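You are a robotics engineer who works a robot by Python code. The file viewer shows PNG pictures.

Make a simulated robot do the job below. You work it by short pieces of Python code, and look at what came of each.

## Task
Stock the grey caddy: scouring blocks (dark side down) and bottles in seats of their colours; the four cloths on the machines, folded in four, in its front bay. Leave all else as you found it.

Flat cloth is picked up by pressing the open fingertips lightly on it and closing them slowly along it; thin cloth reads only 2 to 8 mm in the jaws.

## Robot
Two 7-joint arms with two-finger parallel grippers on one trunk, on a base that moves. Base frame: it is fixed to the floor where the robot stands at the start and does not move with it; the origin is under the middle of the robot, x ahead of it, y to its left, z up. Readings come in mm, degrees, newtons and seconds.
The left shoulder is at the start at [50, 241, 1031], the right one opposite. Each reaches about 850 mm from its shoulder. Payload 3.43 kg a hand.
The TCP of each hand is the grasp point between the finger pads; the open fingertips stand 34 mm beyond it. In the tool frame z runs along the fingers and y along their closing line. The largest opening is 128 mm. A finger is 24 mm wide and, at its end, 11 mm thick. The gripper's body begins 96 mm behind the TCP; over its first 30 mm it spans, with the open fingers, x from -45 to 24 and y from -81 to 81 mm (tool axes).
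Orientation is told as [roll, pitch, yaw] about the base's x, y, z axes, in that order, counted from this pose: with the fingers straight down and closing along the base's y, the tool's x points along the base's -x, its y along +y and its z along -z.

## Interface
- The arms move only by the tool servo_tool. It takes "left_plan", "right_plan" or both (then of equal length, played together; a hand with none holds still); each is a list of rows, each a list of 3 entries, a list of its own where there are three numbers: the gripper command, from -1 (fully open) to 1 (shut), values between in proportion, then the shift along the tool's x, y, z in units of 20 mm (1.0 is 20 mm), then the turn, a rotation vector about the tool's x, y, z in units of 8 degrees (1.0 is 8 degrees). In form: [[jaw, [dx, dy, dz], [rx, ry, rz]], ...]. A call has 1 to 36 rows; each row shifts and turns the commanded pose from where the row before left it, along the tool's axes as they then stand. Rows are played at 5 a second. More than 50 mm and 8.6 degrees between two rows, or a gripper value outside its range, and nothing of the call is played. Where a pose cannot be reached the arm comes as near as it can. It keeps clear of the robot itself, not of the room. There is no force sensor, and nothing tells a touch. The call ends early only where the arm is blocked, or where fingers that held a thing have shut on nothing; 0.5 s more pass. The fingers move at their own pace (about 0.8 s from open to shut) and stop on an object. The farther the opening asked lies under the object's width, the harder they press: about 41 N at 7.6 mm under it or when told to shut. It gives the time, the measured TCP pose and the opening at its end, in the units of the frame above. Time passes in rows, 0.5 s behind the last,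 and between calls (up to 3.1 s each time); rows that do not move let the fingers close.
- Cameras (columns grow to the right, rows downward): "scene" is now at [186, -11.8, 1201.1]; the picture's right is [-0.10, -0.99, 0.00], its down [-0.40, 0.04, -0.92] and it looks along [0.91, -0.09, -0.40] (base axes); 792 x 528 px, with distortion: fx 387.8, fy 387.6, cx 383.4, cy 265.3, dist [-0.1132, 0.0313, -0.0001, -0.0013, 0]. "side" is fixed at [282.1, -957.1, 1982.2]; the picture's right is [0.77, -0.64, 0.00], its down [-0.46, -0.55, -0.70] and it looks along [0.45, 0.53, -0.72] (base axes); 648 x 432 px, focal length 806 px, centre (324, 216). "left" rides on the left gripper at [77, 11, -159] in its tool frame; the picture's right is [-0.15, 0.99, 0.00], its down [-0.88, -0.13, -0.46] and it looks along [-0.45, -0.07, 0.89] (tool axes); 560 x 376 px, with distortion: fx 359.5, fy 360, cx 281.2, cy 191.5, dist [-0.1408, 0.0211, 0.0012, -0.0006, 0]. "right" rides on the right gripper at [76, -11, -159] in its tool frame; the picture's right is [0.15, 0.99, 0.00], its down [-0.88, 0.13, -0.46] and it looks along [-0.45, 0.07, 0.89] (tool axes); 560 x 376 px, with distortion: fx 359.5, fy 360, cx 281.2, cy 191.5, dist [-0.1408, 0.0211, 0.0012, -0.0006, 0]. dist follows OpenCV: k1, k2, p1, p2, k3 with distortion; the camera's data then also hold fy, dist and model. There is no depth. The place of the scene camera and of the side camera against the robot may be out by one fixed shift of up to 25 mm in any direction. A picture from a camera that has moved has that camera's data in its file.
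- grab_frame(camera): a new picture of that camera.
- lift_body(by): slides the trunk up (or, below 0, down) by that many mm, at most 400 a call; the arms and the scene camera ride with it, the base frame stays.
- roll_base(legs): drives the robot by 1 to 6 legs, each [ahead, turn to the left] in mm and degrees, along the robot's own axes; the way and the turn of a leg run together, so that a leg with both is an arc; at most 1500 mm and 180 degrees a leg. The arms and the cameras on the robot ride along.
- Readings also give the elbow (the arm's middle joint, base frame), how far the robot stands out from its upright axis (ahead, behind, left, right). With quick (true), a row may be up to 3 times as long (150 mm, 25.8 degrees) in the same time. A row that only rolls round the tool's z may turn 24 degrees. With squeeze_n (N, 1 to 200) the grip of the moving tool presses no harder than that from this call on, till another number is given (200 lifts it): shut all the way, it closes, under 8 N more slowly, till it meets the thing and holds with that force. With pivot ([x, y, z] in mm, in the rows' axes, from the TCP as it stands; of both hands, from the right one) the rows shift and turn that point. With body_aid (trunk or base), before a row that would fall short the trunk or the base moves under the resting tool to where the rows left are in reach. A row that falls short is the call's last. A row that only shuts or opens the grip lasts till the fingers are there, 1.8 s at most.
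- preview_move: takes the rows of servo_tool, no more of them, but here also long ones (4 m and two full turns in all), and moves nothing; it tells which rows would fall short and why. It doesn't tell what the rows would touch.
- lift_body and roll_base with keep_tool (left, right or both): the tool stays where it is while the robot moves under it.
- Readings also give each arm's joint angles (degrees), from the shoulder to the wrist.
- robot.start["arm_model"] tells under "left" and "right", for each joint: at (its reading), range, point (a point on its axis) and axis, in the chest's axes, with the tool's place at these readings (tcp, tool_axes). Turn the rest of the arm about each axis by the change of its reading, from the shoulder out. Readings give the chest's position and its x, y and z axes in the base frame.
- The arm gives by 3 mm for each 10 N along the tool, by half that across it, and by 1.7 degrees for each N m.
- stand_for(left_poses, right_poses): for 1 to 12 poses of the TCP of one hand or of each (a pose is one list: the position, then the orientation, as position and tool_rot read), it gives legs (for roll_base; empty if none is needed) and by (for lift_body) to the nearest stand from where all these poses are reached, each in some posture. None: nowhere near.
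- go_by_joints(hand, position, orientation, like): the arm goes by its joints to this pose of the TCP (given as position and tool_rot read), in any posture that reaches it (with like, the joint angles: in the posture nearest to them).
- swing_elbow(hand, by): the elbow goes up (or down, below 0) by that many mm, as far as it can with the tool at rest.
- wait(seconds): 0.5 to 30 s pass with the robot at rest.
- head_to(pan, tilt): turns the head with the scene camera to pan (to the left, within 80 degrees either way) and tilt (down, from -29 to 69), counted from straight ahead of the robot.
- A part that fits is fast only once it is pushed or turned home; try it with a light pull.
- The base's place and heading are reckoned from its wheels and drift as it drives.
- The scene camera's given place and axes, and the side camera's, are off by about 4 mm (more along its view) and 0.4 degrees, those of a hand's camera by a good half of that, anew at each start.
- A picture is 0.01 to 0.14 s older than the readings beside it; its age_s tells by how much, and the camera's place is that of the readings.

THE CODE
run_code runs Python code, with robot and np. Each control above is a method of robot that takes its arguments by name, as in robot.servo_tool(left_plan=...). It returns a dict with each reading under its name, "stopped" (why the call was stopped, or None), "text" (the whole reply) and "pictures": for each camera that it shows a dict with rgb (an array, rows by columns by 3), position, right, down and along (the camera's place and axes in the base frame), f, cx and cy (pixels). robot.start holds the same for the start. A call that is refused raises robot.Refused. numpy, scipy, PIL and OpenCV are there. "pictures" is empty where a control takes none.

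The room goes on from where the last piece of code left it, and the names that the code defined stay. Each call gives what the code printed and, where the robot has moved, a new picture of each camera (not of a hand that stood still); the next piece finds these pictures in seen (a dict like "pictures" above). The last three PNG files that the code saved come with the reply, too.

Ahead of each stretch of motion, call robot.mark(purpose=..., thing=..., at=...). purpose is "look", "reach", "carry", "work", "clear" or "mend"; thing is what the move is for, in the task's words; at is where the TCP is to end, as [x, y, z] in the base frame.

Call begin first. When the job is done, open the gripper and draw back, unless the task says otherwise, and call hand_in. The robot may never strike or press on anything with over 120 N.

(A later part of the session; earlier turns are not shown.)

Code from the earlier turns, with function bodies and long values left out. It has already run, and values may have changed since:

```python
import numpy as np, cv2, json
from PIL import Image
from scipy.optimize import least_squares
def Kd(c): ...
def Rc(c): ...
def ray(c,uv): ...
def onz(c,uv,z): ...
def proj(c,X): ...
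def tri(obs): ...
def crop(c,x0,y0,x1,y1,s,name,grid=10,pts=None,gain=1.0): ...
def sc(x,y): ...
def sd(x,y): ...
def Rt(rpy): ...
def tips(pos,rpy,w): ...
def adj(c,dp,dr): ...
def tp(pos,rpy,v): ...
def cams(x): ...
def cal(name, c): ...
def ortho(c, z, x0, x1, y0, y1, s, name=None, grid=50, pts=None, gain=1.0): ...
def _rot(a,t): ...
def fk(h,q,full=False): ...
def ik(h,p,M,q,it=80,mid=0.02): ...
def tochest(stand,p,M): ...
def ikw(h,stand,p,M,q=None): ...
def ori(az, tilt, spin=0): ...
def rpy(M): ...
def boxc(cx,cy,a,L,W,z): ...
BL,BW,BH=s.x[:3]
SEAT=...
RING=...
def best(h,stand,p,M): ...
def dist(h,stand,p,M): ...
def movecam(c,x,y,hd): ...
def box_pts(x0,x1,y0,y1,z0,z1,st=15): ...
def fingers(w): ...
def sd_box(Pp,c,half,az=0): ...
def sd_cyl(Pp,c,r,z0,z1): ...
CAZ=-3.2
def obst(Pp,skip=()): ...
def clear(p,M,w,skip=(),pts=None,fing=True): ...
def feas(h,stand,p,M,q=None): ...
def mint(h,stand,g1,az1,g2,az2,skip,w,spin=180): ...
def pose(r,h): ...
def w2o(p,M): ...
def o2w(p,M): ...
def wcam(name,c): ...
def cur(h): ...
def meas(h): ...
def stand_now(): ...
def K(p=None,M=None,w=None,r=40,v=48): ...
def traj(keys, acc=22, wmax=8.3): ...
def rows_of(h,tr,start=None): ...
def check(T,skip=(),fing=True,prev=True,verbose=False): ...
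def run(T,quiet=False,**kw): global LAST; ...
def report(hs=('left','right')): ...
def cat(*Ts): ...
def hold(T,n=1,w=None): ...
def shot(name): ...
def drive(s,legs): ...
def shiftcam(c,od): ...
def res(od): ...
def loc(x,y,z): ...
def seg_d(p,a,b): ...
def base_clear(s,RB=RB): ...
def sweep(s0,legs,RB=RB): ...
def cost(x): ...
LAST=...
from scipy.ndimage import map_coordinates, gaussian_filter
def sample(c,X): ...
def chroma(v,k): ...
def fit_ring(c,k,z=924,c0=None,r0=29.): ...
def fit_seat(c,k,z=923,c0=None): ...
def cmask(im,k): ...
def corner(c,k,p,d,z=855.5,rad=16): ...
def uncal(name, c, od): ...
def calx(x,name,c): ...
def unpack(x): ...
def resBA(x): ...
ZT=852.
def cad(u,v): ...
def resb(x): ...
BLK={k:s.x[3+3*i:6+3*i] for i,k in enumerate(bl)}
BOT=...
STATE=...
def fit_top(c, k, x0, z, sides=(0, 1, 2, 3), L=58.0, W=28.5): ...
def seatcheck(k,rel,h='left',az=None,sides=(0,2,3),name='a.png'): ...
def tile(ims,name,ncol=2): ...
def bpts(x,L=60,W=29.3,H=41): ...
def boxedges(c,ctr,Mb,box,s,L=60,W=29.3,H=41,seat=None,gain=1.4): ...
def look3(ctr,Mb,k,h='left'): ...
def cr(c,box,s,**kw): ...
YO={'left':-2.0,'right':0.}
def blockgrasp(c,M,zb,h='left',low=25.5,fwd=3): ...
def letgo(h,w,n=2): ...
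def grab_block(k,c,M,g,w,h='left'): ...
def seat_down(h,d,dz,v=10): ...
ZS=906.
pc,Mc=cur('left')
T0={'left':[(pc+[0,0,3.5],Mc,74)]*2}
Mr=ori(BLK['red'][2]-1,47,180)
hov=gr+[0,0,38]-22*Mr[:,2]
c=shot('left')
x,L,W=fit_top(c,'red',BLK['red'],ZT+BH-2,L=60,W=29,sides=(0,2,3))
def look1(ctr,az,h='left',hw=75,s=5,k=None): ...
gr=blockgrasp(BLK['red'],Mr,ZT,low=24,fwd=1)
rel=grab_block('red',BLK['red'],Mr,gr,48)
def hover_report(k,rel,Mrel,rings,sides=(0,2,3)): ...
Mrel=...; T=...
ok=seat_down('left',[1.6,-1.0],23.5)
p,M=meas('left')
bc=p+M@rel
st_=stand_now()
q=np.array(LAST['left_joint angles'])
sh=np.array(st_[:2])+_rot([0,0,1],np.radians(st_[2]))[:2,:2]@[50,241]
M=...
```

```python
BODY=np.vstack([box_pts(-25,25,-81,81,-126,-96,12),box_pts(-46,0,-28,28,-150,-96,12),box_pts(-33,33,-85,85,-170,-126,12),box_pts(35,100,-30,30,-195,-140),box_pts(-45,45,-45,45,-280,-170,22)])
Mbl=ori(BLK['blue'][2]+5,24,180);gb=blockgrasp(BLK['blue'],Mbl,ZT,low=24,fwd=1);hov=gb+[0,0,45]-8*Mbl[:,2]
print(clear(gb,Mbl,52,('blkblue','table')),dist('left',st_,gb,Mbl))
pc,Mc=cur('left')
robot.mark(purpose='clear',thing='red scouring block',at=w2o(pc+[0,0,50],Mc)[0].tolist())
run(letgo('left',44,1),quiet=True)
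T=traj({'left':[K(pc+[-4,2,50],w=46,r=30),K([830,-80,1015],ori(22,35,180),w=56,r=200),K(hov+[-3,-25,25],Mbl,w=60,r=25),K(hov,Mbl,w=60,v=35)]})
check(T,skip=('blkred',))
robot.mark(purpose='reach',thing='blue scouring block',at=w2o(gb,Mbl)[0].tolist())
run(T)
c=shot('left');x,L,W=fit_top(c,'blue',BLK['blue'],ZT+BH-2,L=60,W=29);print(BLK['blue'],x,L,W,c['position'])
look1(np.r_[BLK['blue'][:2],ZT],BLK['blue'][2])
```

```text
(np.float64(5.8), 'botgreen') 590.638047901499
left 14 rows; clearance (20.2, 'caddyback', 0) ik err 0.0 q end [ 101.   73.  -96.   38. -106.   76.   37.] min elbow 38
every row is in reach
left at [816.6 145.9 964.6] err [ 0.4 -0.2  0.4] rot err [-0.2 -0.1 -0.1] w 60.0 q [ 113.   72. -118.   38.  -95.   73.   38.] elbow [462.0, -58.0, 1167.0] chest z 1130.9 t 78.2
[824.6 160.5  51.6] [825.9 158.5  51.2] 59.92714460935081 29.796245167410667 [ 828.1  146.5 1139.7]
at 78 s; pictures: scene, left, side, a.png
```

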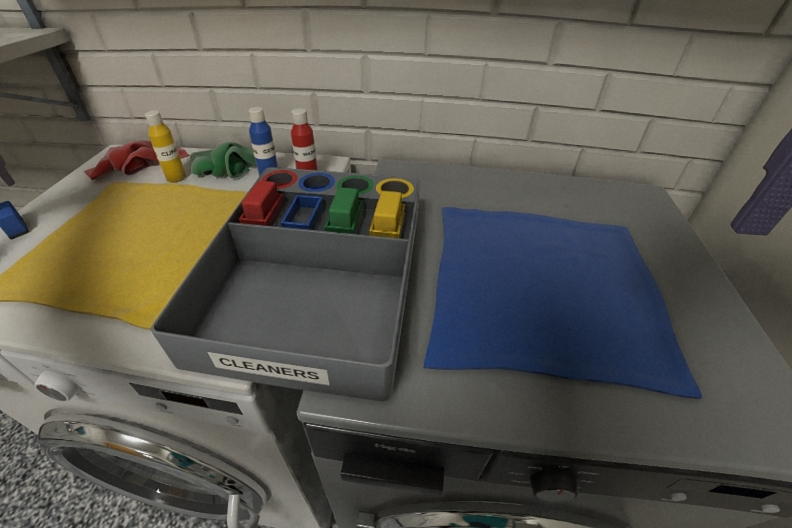

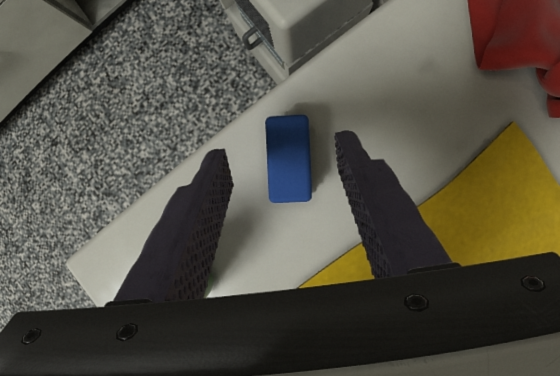

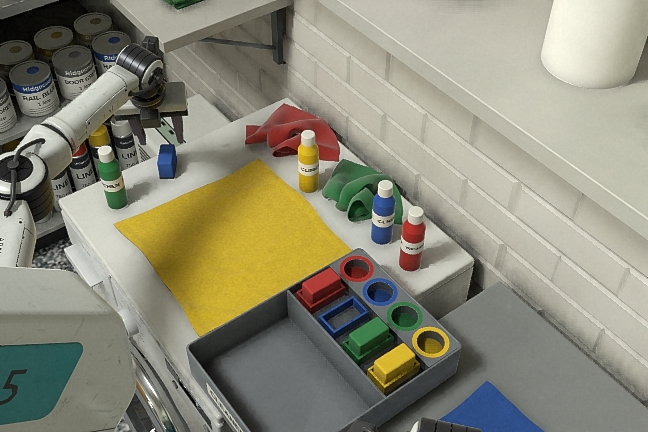

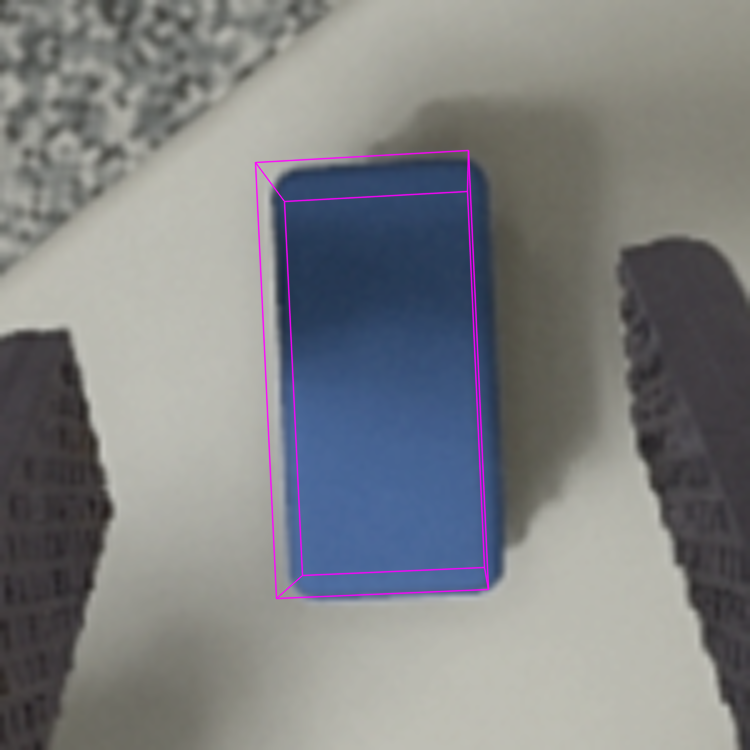

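```python
BLK['blue']=np.array([825.9,158.5,51.2]);STATE['bot']['green'][:2]=BOT['green']+[1.3,-2]
Mbl=ori(BLK['blue'][2]+7,24,180);gb=blockgrasp(BLK['blue'],Mbl,ZT,low=26,fwd=22)
cl_=clear(gb,Mbl,52,('blkblue','table'));print(cl_,dist('left',st_,gb,Mbl))
if cl_[0]>11 and dist('left',st_,gb,Mbl)<601:
  rel=grab_block('blue',BLK['blue'],Mbl,gb,54);print(rel)
  if 24<LAST['left_gripper_width']<33:
    Ms=ori(CAZ,24,180);pl=np.r_[SEAT['blue'],ZS]-Ms@rel;Mrel=Ms.T@_rot([0,0,1],np.radians(CAZ))
    T=traj({'left':[K(gb+[0,-2,75],r=45),K([820,-120,1040],ori(20,24,180),r=150),K(pl+[0,12,72],Ms,r=40),K(pl+[0,0,40],Ms,r=12,v=35),K(pl+[0,0,24],Ms,v=20)]})
    check(T,prev=False);print([(p+M@rel).round().tolist()[1:] for p,M,w in T['left']])
    robot.mark(purpose='carry',thing='blue scouring block',at=w2o(pl,Ms)[0].tolist())
    run(T);hover_report('blue',rel,Mrel,('red','green'))
```

```text
(np.float64(11.4), 'botgreen') 599.4078616187577
left at [824.4 153.7 914.4] err [ 0.2 -0.2  0.5] rot err [-0.1 -0.  -0.1] w 29.5 q [ 101.   68. -116.   30.  -88.   66.   36.] elbow [483.0, -72.0, 1147.0] chest z 1130.9 t 81.4
[-20.8  -1.   59. ]
left 16 rows; clearance (21.9, 'botgreen', 0) ik err 0.0 q end [ 106.   54.  -97.  101. -100.   81.   59.] min elbow 30
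[[158.0, 866.0], [155.0, 901.0], [129.0, 930.0], [88.0, 939.0], [41.0, 948.0], [-6.0, 957.0], [-54.0, 964.0], [-101.0, 970.0], [-149.0, 974.0], [-197.0, 977.0], [-245.0, 978.0], [-293.0, 978.0], [-335.0, 978.0], [-368.0, 972.0], [-382.0, 945.0], [-383.0, 930.0]]
left at [ 814.9 -384.   992.3] err [-0.4 -0.2 -0.1] rot err [-0.1 -0.1 -0.1] w 29.2 q [ 121.   52. -117.  101.  -93.   72.   60.] elbow [518.0, -133.0, 1228.0] chest z 1130.1 t 85.0
model [ 820.1 -383.4  929.9] seat [ 820.3 -383.1]
fit (array([ 820.4, -382.2,   -1.6]), np.float64(63.97357291613207), np.float64(29.12347252806072)) [ 819.7 -393.2 1167.3]
red [ 0.5 -0.9] r 29.1 ok 1.00 res 0.04
green [ 0.5 -1.5] r 29.1 ok 0.90 res 0.06
at 85 s; pictures: scene, left, side, a.png
```

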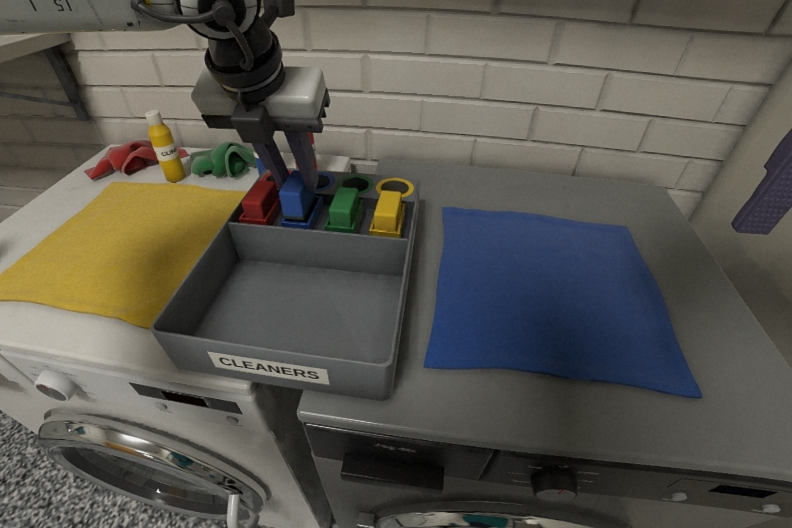

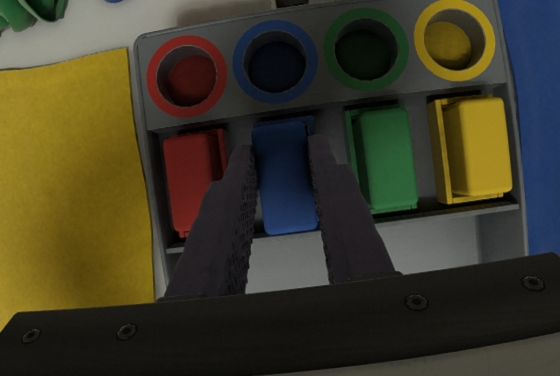

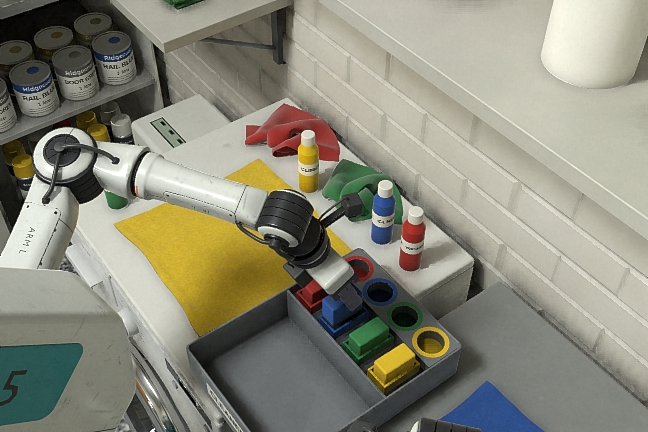

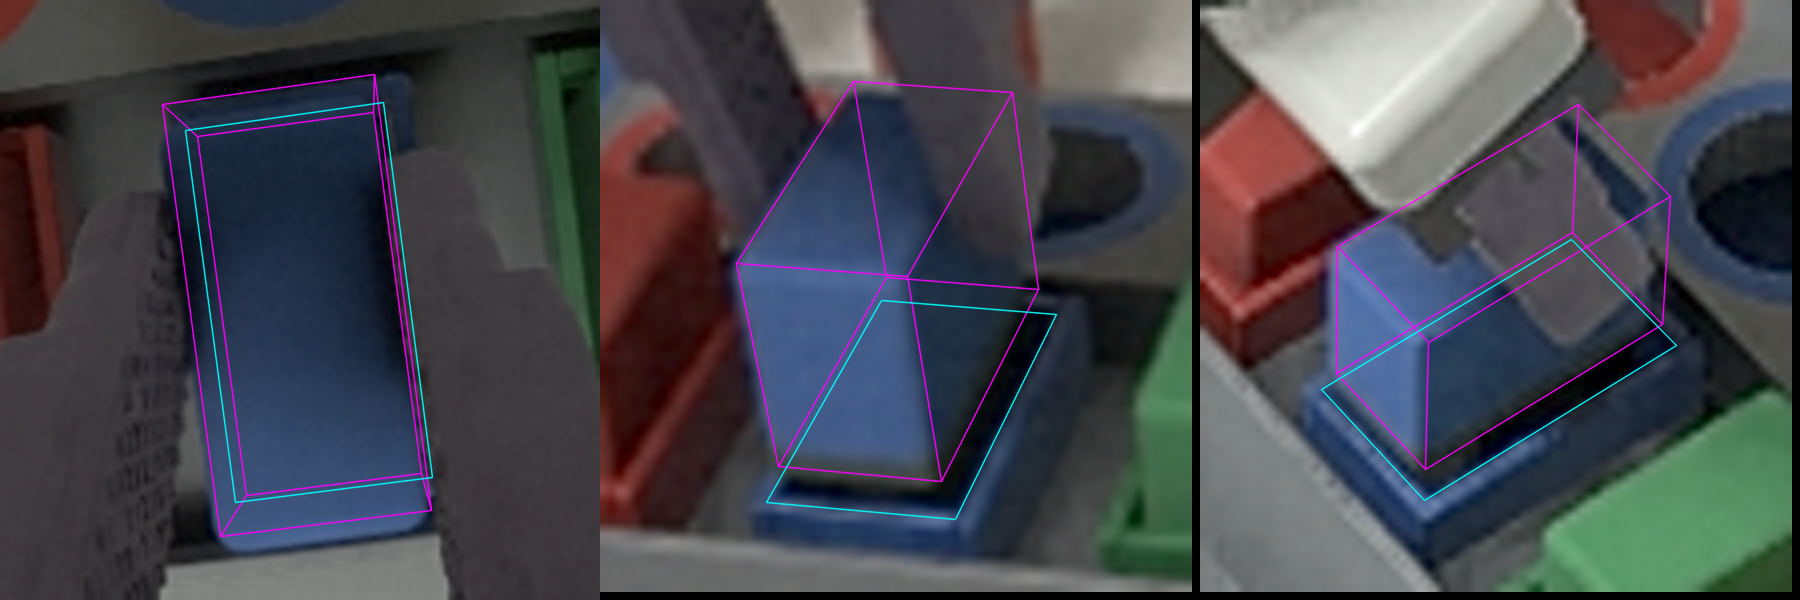

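```python
ok=seat_down('left',[2.8,-1.9],23.3);print(ok)
p,M=meas('left');bc=p+M@rel;look3(bc+[-2.3,1,0],M@Mrel,'blue')
STATE['blk']['blue']=np.r_[SEAT['blue'],ZS,CAZ]
q=np.array(LAST['left_joint angles'])
def capgrasp(c,M,zb,h='left',dz=122,deep=11):
    # cap centre lies 'deep' mm inside the fingertips
    return np.r_[c[:2],zb+dz]-(34-deep)*M[:,2]-M[:,1]*YO[h]
for k in BOT:
    for t in(15,25,35,40,45):
        a1=np.degrees(np.arctan2(*(BOT[k]-sh)[::-1]));M1=ori(a1,t,180);g1=capgrasp(BOT[k],M1,ZT);M2=ori(CAZ,t,180);g2=capgrasp(RING[k],M2,ZS)
        f1,q1,p1=feas('left',st_,g1,M1,q);f2,q2,p2=feas('left',st_,g2,M2,q)
        if f1 and f2:print(k,round(a1),t,round(dist('left',st_,g1,M1)),round(dist('left',st_,g2,M2)),clear(g1,M1,50,('bot'+k,),p1),clear(g2,M2,40,(),p2),q1.round(),q2.round())
```

```text
left at [ 818.  -386.   969.2] err [-0.1 -0.3  0.1] rot err [-0.1 -0.1 -0.1] w 29.2 q [ 118.   51. -117.  101.  -95.   70.   61.] elbow [523.0, -135.0, 1219.0] chest z 1130.1 t 86.0
True
green 50 15 536 551 (np.float64(108.3), 'table') (np.float64(54.2), 'tshelf') [ 124.   94. -100.   65. -111.   97.   31.] [ 113.   28. -106.   59.  -80.   85.   41.]
green 50 25 492 507 (np.float64(107.0), 'table') (np.float64(77.1), 'blkgreen') [ 123.  102.  -99.   80. -117.   92.   37.] [ 114.   35. -105.   75.  -90.   78.   51.]
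green 50 35 450 465 (np.float64(106.1), 'table') (np.float64(77.8), 'blkgreen') [ 121.  109.  -99.   93. -124.   85.   44.] [ 115.   40. -106.   89. -102.   73.   62.]
green 50 40 431 445 (np.float64(105.9), 'table') (np.float64(78.4), 'blkgreen') [ 118.  112.  -99.   98. -128.   81.   47.] [ 114.   42. -107.   94. -109.   71.   68.]
green 50 45 413 426 (np.float64(105.7), 'table') (np.float64(79.1), 'blkgreen') [ 116.  115. -100.  103. -132.   77.   51.] [ 114.   44. -108.   99. -116.   69.   73.]
yellow 20 35 596 483 (np.float64(106.1), 'table') (np.float64(77.8), 'blkyellow') [ 102.   50. -106.   33.  -91.   59.   19.] [ 114.   30. -106.   83. -101.   73.   67.]
yellow 20 40 577 463 (np.float64(105.9), 'table') (np.float64(78.4), 'blkyellow') [ 103.   56. -108.   46.  -98.   54.   29.] [ 114.   32. -107.   89. -107.   72.   72.]
yellow 20 45 560 445 (np.float64(105.7), 'table') (np.float64(79.1), 'blkyellow') [ 103.   60. -109.   55. -106.   50.   38.] [ 114.   33. -108.   94. -114.   70.   78.]
blue 5 35 573 454 (np.float64(23.5), 'botred') (np.float64(77.8), 'blkblue') [ 102.   42. -105.   48.  -95.   59.   29.] [ 115.   49. -106.   92. -102.   72.   56.]
blue 5 40 554 434 (np.float64(23.4), 'botred') (np.float64(78.4), 'blkblue') [ 103.   47. -106.   58. -101.   55.   36.] [ 115.   52. -106.   97. -109.   70.   61.]
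blue 5 45 536 414 (np.float64(23.4), 'botred') (np.float64(79.1), 'blkblue') [ 102.   50. -107.   65. -109.   51.   44.] [ 114.   54. -107.  102. -116.   68.   66.]
red -2 25 609 496 (np.float64(26.8), 'botblue') (np.float64(77.1), 'blkred') [ 98.  21. -91.  17. -93.  73.   9.] [ 116.   51. -105.   79.  -91.   78.   39.]
red -2 35 568 452 (np.float64(26.4), 'botblue') (np.float64(77.8), 'blkred') [ 102.   37. -105.   51.  -95.   59.   30.] [ 115.   58. -105.   92. -102.   71.   48.]
red -2 40 549 432 (np.float64(26.3), 'botblue') (np.float64(78.4), 'blkred') [ 102.   41. -106.   60. -102.   55.   38.] [ 115.   60. -106.   98. -108.   68.   52.]
red -2 45 531 412 (np.float64(26.2), 'botblue') (np.float64(79.1), 'blkred') [ 102.   45. -107.   67. -109.   50.   46.] [ 114.   63. -106.  103. -115.   65.   57.]
at 86 s; pictures: scene, left, side, a.png
```

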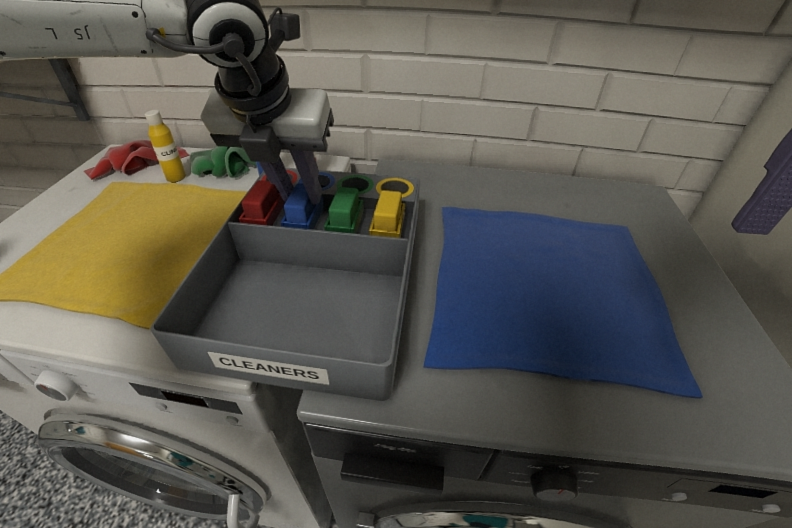

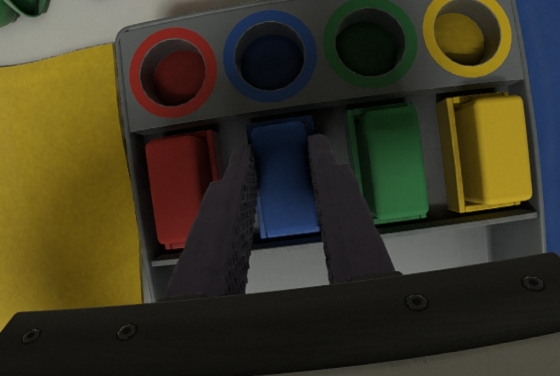

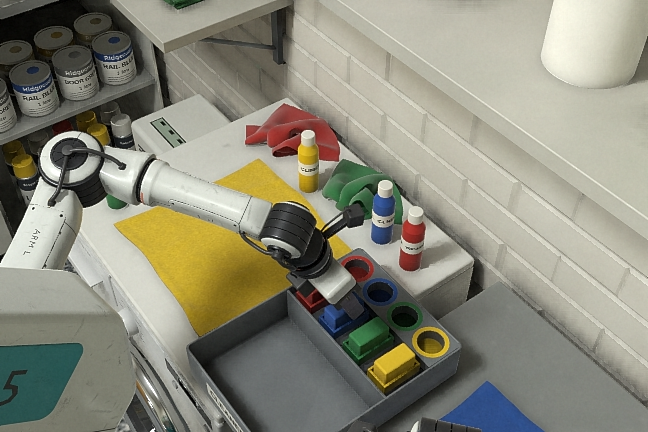

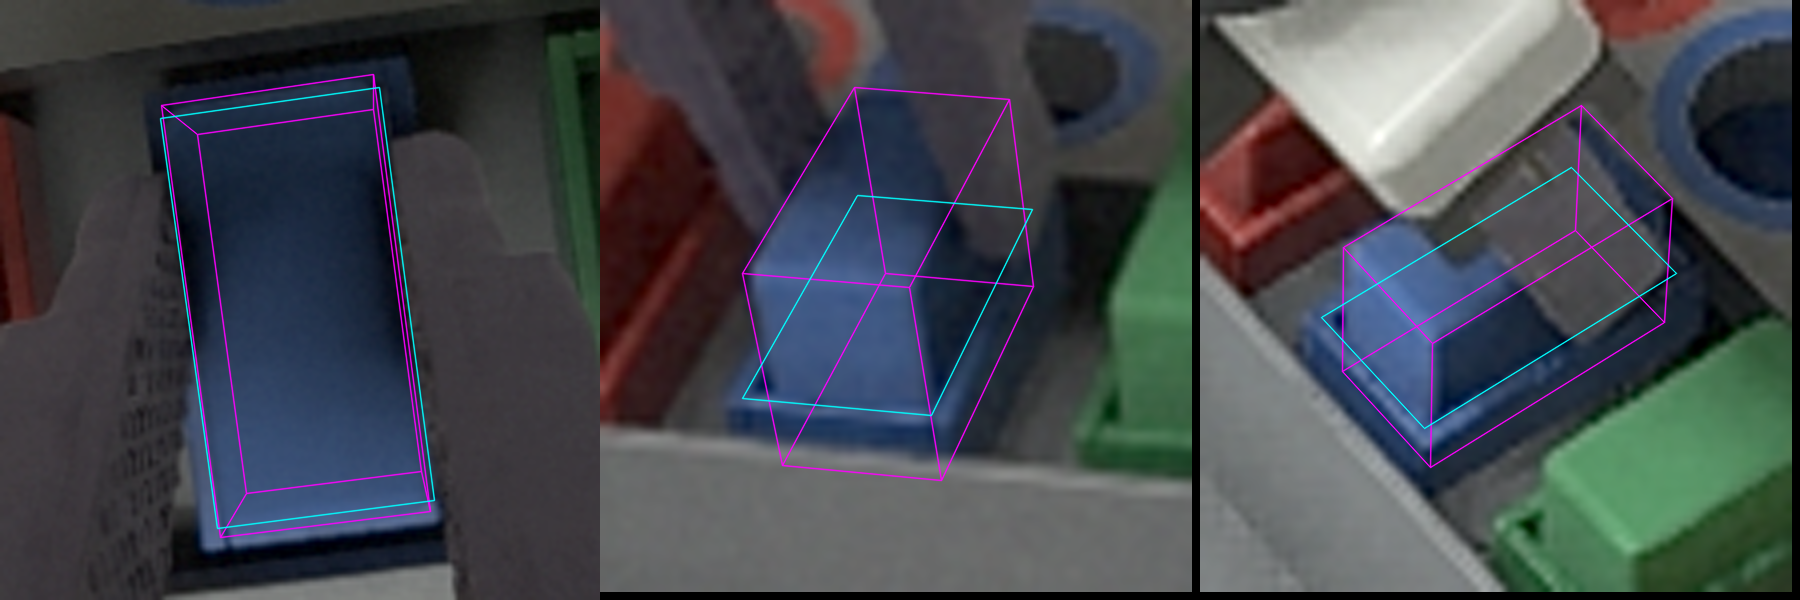

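```python
def capgrasp(c,M,zb,h='left',dz=124.5,deep=6):
    return np.r_[c[:2],zb+dz]-(34-deep)*M[:,2]-M[:,1]*YO[h]
def fit_cap(c,c0,z,r0=12.8,th=None):
    c0=np.array(c0[:2],float);th=np.radians(np.arange(0,360,6)) if th is None else th;rs=np.arange(-6,6.01,.2)
    for it in range(3):
        X=np.array([[np.r_[c0+(r0+r)*np.array([np.cos(t),np.sin(t)]),z] for r in rs] for t in th]).reshape(-1,3)
        v,uv=sample(c,X);ch=(v.min(1)).reshape(len(th),-1);g=np.maximum(-np.gradient(gaussian_filter(ch,(0,2)),axis=1),0)
        wt=g.max(1);gg=np.maximum(g-.6*wt[:,None],0);rr=(gg*rs).sum(1)/np.maximum(gg.sum(1),1e-9);ok=wt>.35*np.percentile(wt,75)
        A=np.c_[np.cos(th),np.sin(th)][ok];s=least_squares(lambda x:A@x-rr[ok],[0,0],loss='cauchy',f_scale=.4);c0=c0+s.x
    return c0,np.median(s.fun),np.median(np.abs(s.fun))
def circ(c0,r,z,n=24): t=np.linspace(0,2*np.pi,n,endpoint=False);return np.c_[c0[0]+r*np.cos(t),c0[1]+r*np.sin(t),np.full(n,z)]
def caplook(k):
    c=shot('left');x=fit_cap(c,BOT[k],ZT+135);print(k,BOT[k],x,c['position']);bx,by=BOT[k]
    ortho(c,ZT+135,bx-50,bx+30,by-40,by+40,6,'a.png',grid=10,pts=circ(x[0],12.8,0));return x[0]
pc,Mc=cur('left')
robot.mark(purpose='clear',thing='blue scouring block',at=w2o(pc+[0,0,50],Mc)[0].tolist())
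run(letgo('left',42,1),quiet=True)
Mb_=ori(16,38,180);g=capgrasp(BOT['yellow'],Mb_,ZT);hov=g-42*Mb_[:,2]+[0,0,6]
T=traj({'left':[K(pc+[-2,0,55],w=44,r=40),K(hov+[-30,-40,15],Mb_,w=54,r=50),K(hov,Mb_,w=54)]})
check(T,skip=('blkblue',))
robot.mark(purpose='reach',thing='yellow bottle',at=w2o(g,Mb_)[0].tolist())
run(T);cc=caplook('yellow')
```

```text
left 11 rows; clearance (13.0, 'blkgreen', 0) ik err 0.0 q end [ 107.   61.  -99.   54. -102.   64.   25.] min elbow 54
every row is in reach
left at [ 970.5  -73.6 1037.5] err [ 0.4  0.1 -0.2] rot err [-0.2  0.1 -0.2] w 52.2 q [ 116.   59. -117.   53.  -92.   59.   25.] elbow [503.0, -101.0, 1198.0] chest z 1129.8 t 89.2
yellow [1011.2  -60.8] (array([1006.2,  -65.2]), np.float64(-0.08375081342472127), np.float64(0.223514898695619)) [ 937.8  -92.1 1208.7]
at 89 s; pictures: scene, left, side, a.png
```

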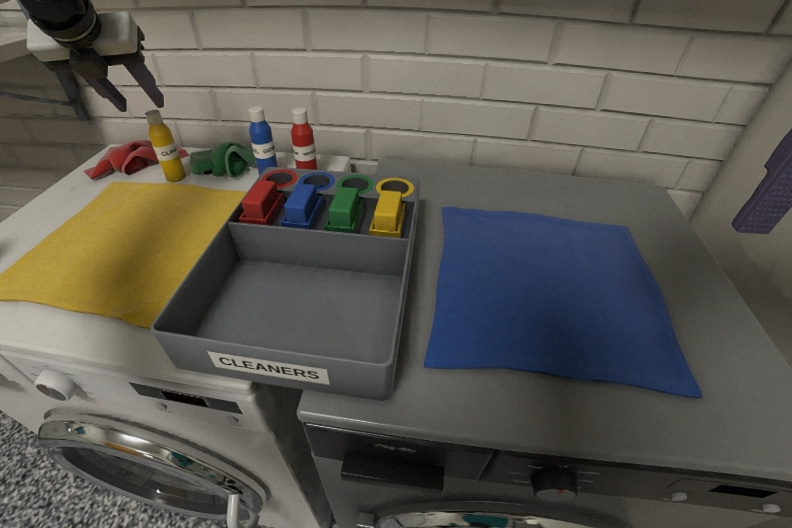

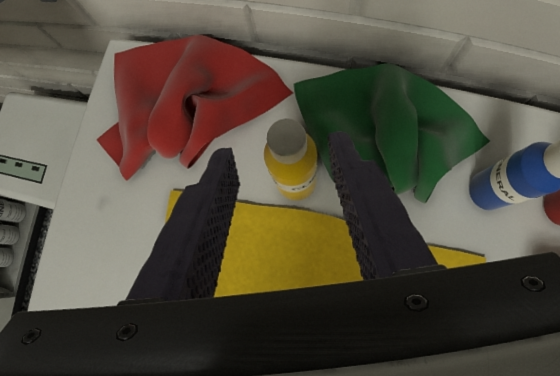

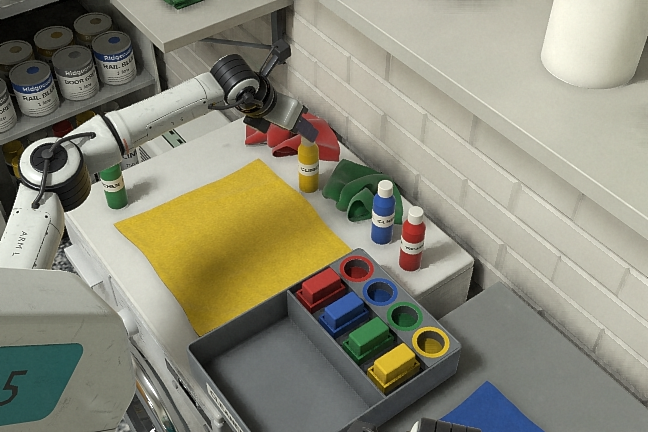

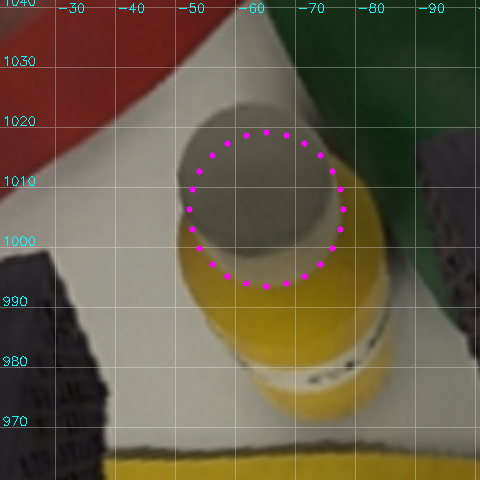

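```python
HEAP=shot('left')
def grab_bottle(k,c,M,w=46):
    g=capgrasp(c,M,ZT)
    T=traj({'left':[K(g,M,w=w,v=28)]});T=cat(T,hold(T,1,0));run(T,squeeze_n=20)
    p,Mm=meas('left');rel=Mm.T@(np.r_[c[:2],ZT]-p);rel[1]=YO['left'];STATE['bot'].pop(k);return g,rel
def bottle_report(k,rel,rings):
    p,M=meas('left');bc=p+M@rel;print('model',bc,'ring',RING[k]);ims=[]
    for nm,hw,s in(('left',60,5),('scene',30,10),('side',30,10)):
        c=shot(nm);u=proj(c,bc+[0,0,20 if nm=='left' else 5]).astype(int);u=np.clip(u,hw,np.array(c['rgb'].shape[1::-1])-hw);box=(u[0]-hw,u[1]-hw,u[0]+hw,u[1]+hw)
        im=cr(c,box,s,gain=1.4,grid=0).copy()
        for Q,col in((circ(bc,18.7,bc[2],48),(255,0,255)),(circ(bc,12.8,bc[2]+135,48),(255,0,255)),(circ(RING[k],22,924.2,48),(0,255,255)),(circ(RING[k],29,924.2,48),(0,255,255))):
            for uv in (proj(c,Q)-box[:2]+.5)*s:cv2.circle(im,tuple(uv.round().astype(int)),1,col,-1)
        ims.append(im)
        if nm=='left':
            for kk in rings:a=fit_ring(c,kk);print(kk,a[0]-RING[kk],'r %.1f ok %.2f res %.2f'%a[1:])
    tile(ims,'a.png',3)
def carry_bottle(k,g,rel,Mpick,t,via):
    Ms=ori(CAZ,t,180);pl=np.r_[RING[k]+[0.3,-1],ZS]-Ms@rel
    keys=[K(g+[0,0,60],r=45)]+[K(np.r_[v[:2],v[2]]-ori(v[3],t,180)@rel,ori(v[3],t,180),r=v[4]) for v in via]+[K(pl+[0,0,42],Ms,r=14,v=40),K(pl+[0,0,24],Ms,v=20)]
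    T=traj({'left':keys},acc=16);check(T,prev=False)
    worst=(1e9,)
    for p,M,w in T['left'][1:-1]:
        b=p+M@rel;Q=np.vstack([circ(b,19,b[2]+dz,12) for dz in(0,30,60,90)]);o={kk:v.min() for kk,v in obst(Q).items()};kk=min(o,key=o.get)
        if o[kk]<worst[0]:worst=(round(o[kk],1),kk,b.round())
    print('bottle clearance',worst)
    if worst[0]<6:return None
    robot.mark(purpose='carry',thing=k+' bottle',at=w2o(pl,Ms)[0].tolist());run(T);return pl
BOT['yellow']=np.array([1011.2,-63.2])
g,rel=grab_bottle('yellow',BOT['yellow'],Mb_);print(rel)
if 21<LAST['left_gripper_width']<29:
    pl=carry_bottle('yellow',g,rel,Mb_,38,[(945,-200,955,8,90),(905,-460,955,0,60)])
    if pl is not None:bottle_report('yellow',rel,('blue','green'))
```

```text
left at [994.9 -69.4 998. ] err [ 0.  -0.5 -0.6] rot err [-0.3  0.  -0.3] w 25.0 q [ 107.   55. -116.   43.  -87.   54.   21.] elbow [527.0, -124.0, 1180.0] chest z 1129.8 t 91.3
[-76.   -1.  125.9]
left 15 rows; clearance (61.5, 'tshelf', 6) ik err 0.0 q end [ 112.   31.  -99.   85. -106.   78.   67.] min elbow 42
bottle clearance (np.float64(17.3), 'caddyback', array([ 889., -511.,  941.]))
left at [ 871.3 -513.  1075.8] err [-0.2 -0.3 -0.2] rot err [-0.1  0.2 -0.2] w 25.0 q [ 122.   29. -113.   85.  -97.   70.   68.] elbow [551.0, -242.0, 1270.0] chest z 1129.9 t 94.7
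model [ 888.4 -513.2  929.8] ring [ 888.8 -511.6]
blue [-0.8 -0.4] r 29.1 ok 1.00 res 0.07
green [-3.2 -4.4] r 33.3 ok 0.33 res 0.27
at 95 s; pictures: scene, left, side, a.png
```

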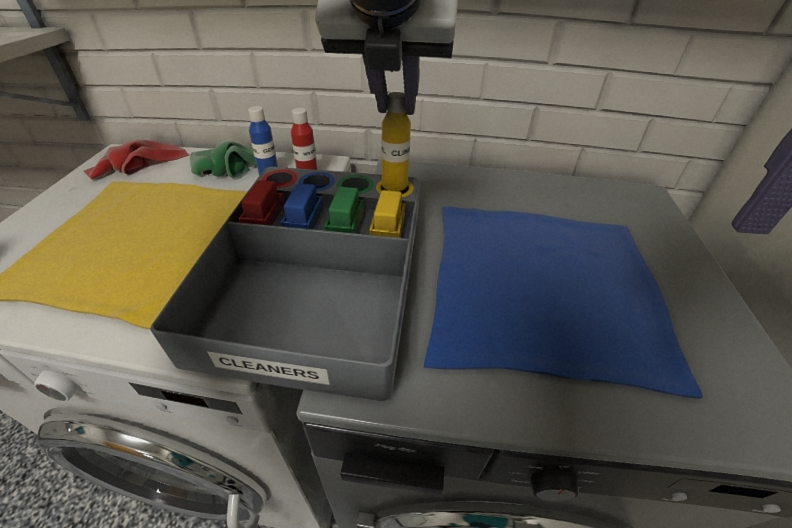

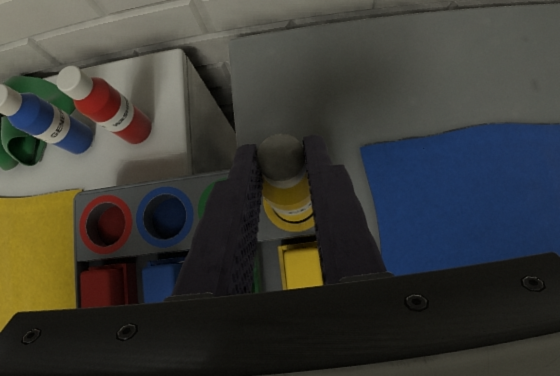

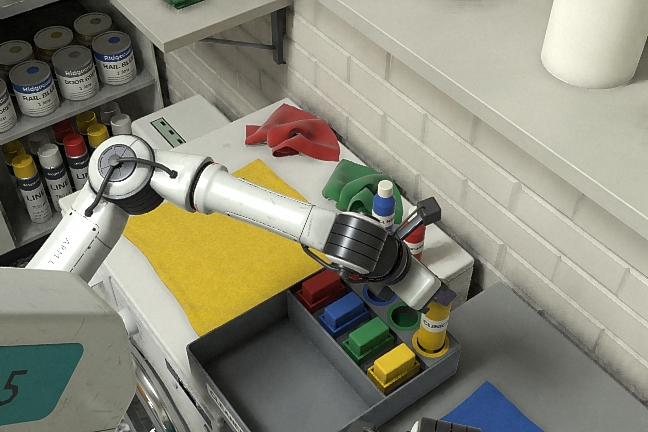

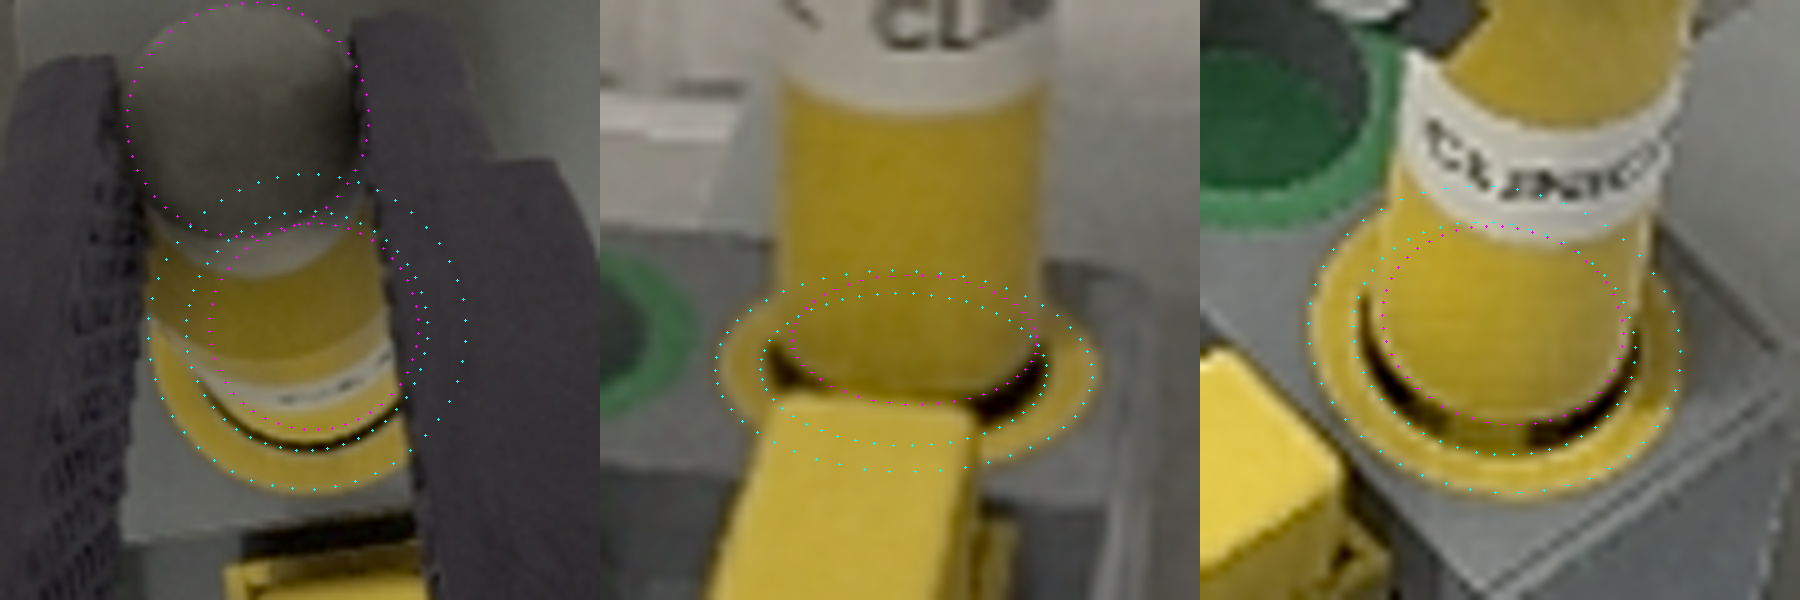

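```python
ok=seat_down('left',[0.3,0.6],23.5);print(ok)
def caplook(k):
    c=shot('left');bx,by=BOT[k];print(k,BOT[k],c['position'])
    ortho(c,ZT+135,bx-40,bx+25,by-32,by+32,7,'a.png',grid=10,pts=circ(BOT[k],12.8,0),gain=1.3)
def leave_and_reach(kdone,knext,az,t,via):
    global Mb_
    pc,Mc=cur('left');STATE['bot'][kdone]=np.r_[RING[kdone],ZS]
    robot.mark(purpose='clear',thing=kdone+' bottle',at=w2o(pc-45*Mc[:,2],Mc)[0].tolist())
    run(letgo('left',44,1),quiet=True)
    Mb_=ori(az,t,180);g=capgrasp(BOT[knext],Mb_,ZT);hov=g-42*Mb_[:,2]+[0,0,6]
    T=traj({'left':[K(pc-32*Mc[:,2]+[0,0,18],w=46,r=25)]+[K(v[:3],ori(v[3],v[4],180),w=52,r=v[5]) for v in via]+[K(hov,Mb_,w=54)]})
    check(T,prev=False)
    robot.mark(purpose='reach',thing=knext+' bottle',at=w2o(g,Mb_)[0].tolist());run(T);caplook(knext)
if ok:
    BOT['green']=BOT['green']+[1.3,-2]
    leave_and_reach('yellow','green',40,32,[(690,40,1075,34,32,150)])
```

```text
left at [ 871.5 -512.6 1052.9] err [-0.4 -0.5  0.4] rot err [-0.1  0.2 -0.1] w 25.0 q [ 120.   30. -114.   87.  -99.   68.   70.] elbow [555.0, -241.0, 1261.0] chest z 1129.9 t 95.8
True
left 17 rows; clearance (8.1, 'botyellow', 0) ik err 0.0 q end [ 111.  109.  -82.   93. -115.   91.   32.] min elbow 88
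left at [ 671.3  115.9 1042.2] err [-0.4 -0.2  0.3] rot err [-0.1  0.1 -0. ] w 54.0 q [ 141.  109. -101.   93. -124.  100.   26.] elbow [312.0, -6.0, 1062.0] chest z 1130.8 t 100.3
green [699.4 140.7] [ 663.9   96.9 1216.4]
at 100 s; pictures: scene, left, side, a.png
```

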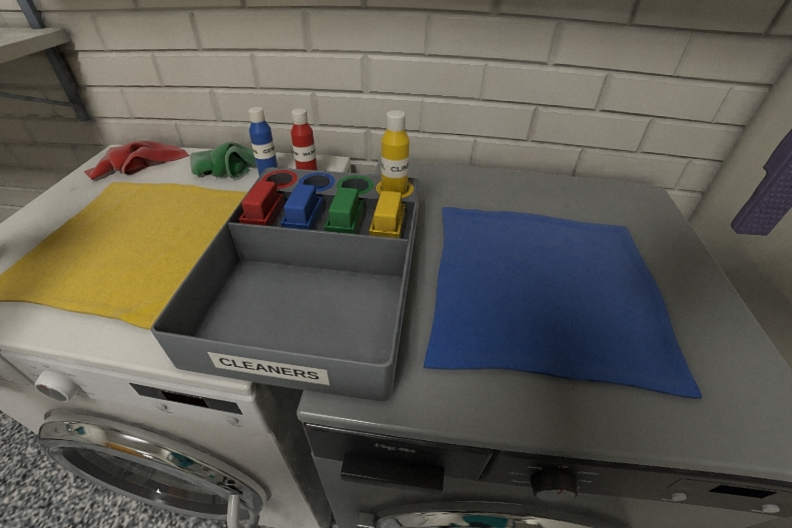

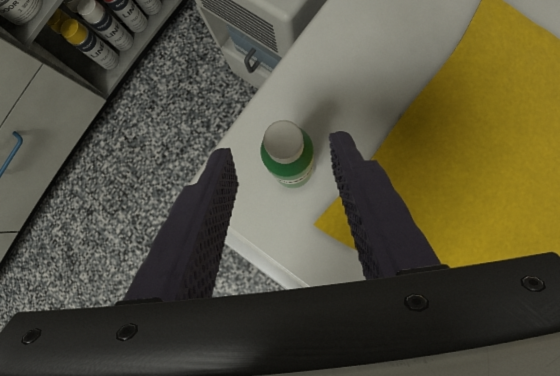

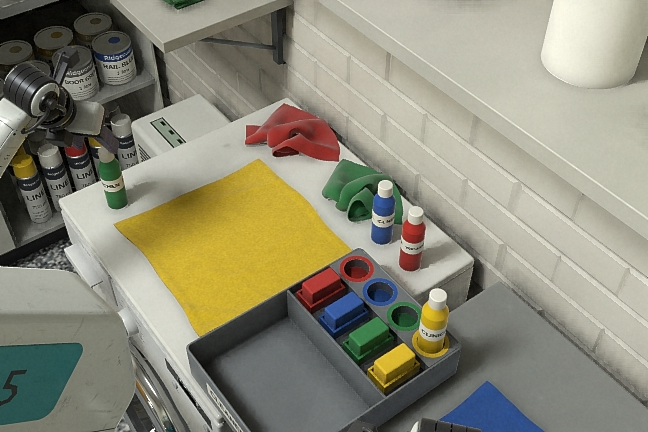

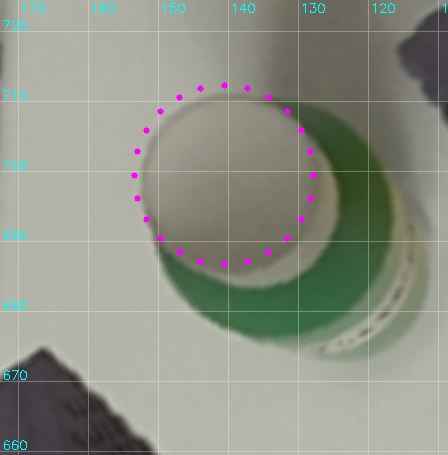

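```python
BOT['green']=np.array([698.5,139.8])
g,rel=grab_bottle('green',BOT['green'],Mb_);print(rel)
if 21<LAST['left_gripper_width']<29:
    pl=carry_bottle('green',g,rel,Mb_,32,[(850,-190,965,14,150),(892,-415,962,0,40)])
    if pl is not None:bottle_report('green',rel,('red',))
```

```text
left at [ 687.8  129.2 1000.2] err [ 0.  -0.3 -0. ] rot err [-0.1 -0.1  0. ] w 25.2 q [ 138.  111. -106.   90. -124.   91.   27.] elbow [306.0, -6.0, 1059.0] chest z 1130.8 t 102.4
[-65.8  -1.  133.6]
left 18 rows; clearance (36.7, 'botyellow', 17) ik err 0.0 q end [ 110.   39.  -93.   83. -102.   83.   56.] min elbow 82
bottle clearance (np.float64(16.5), 'blkred', array([ 873., -313.,  963.]))
left at [ 876.6 -451.2 1078.4] err [-1.  -0.5  0.2] rot err [0.2 0.2 0.1] w 25.0 q [ 119.   37. -108.   83.  -94.   76.   57.] elbow [547.0, -203.0, 1252.0] chest z 1130.5 t 106.4
model [ 891.2 -450.5  930.2] ring [ 892.3 -449.5]
red [-0.4 -0.5] r 29.0 ok 1.00 res 0.05
at 106 s; pictures: scene, left, side, a.png
```

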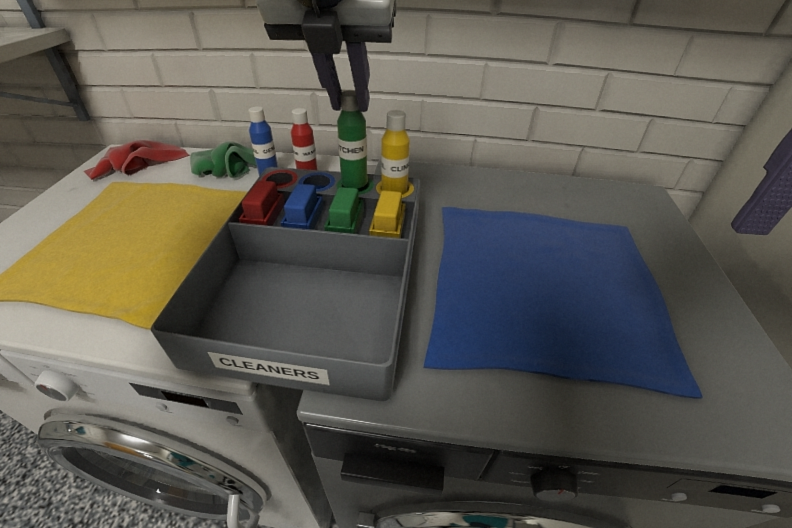

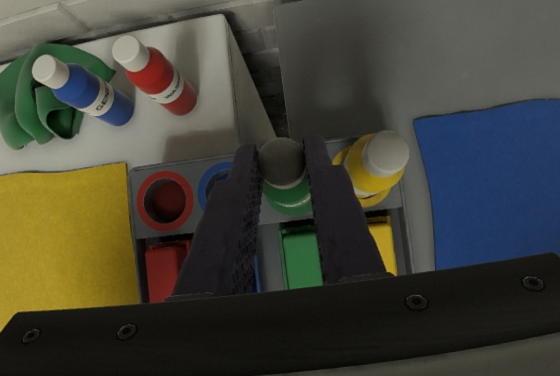

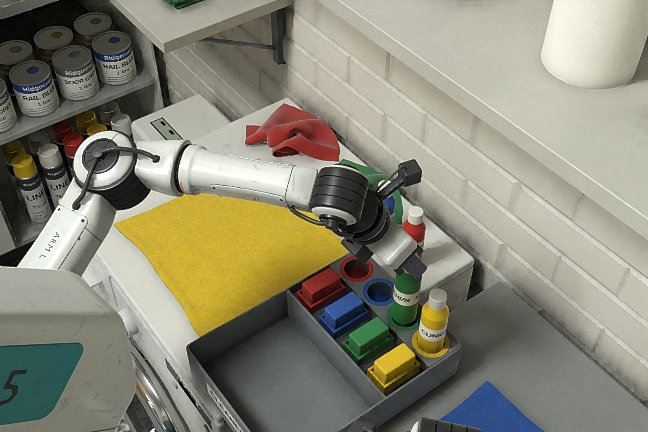

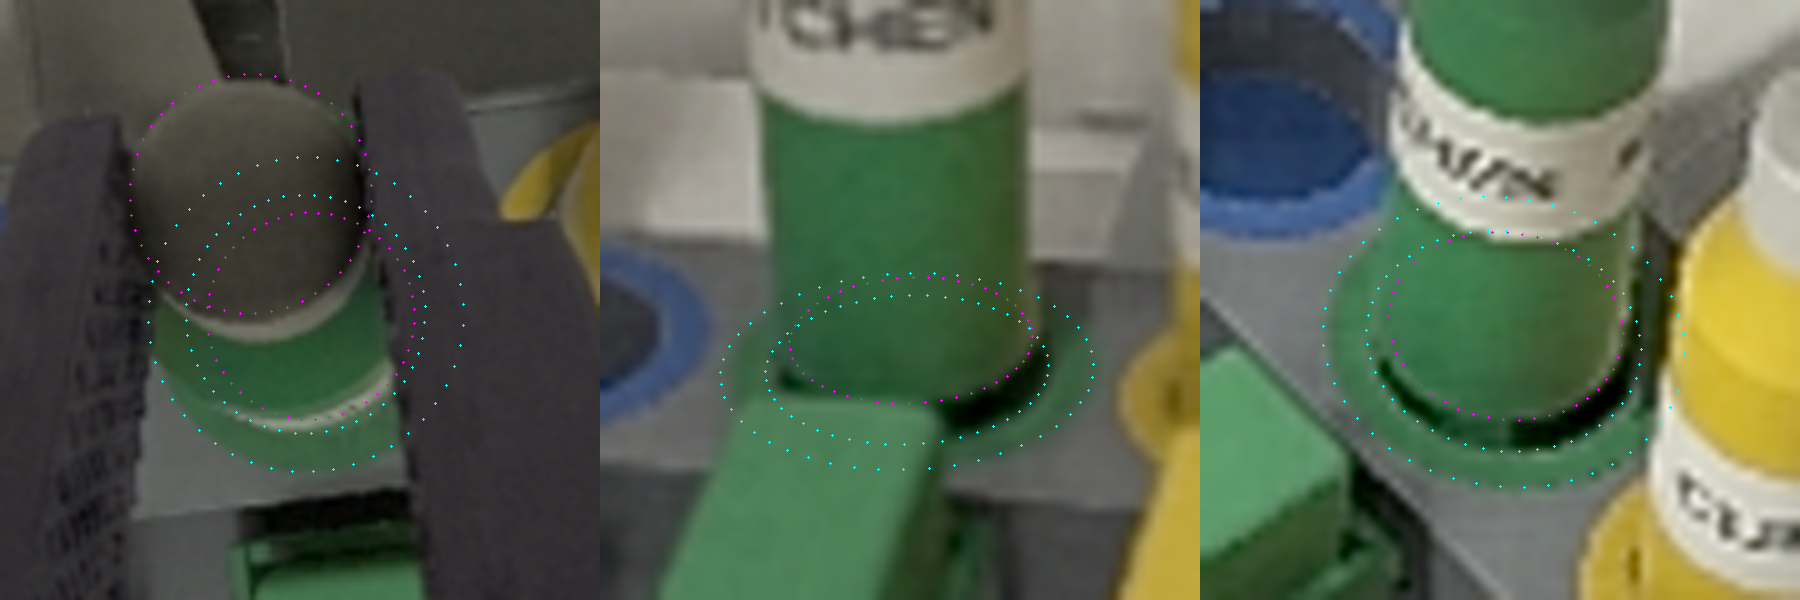

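```python
ok=seat_down('left',[1.1,0.0],23.5);print(ok)
if ok:
    BOT['blue']=BOT['blue']+[0,-1.5]
    leave_and_reach('green','blue',3,36,[(915,-290,1085,0,34,60)])
```

```text
left at [ 877.8 -451.4 1054.8] err [-0.9 -0.7  0.1] rot err [0.2 0.3 0.2] w 25.0 q [ 117.   38. -108.   84.  -96.   74.   59.] elbow [551.0, -201.0, 1242.0] chest z 1130.5 t 107.3
True
left 9 rows; clearance (7.4, 'botgreen', 0) ik err 0.0 q end [ 106.   48. -100.   60. -100.   66.   32.] min elbow 60
left at [ 987.2 -258.  1039.2] err [-0.6 -0.1  0.1] rot err [-0.2  0.1 -0. ] w 53.0 q [ 111.   48. -110.   60.  -94.   62.   32.] elbow [541.0, -155.0, 1205.0] chest z 1130.7 t 110.3
blue [1028.8 -254.7] [ 956.8 -268.3 1211.6]
at 110 s; pictures: scene, left, side, a.png
```

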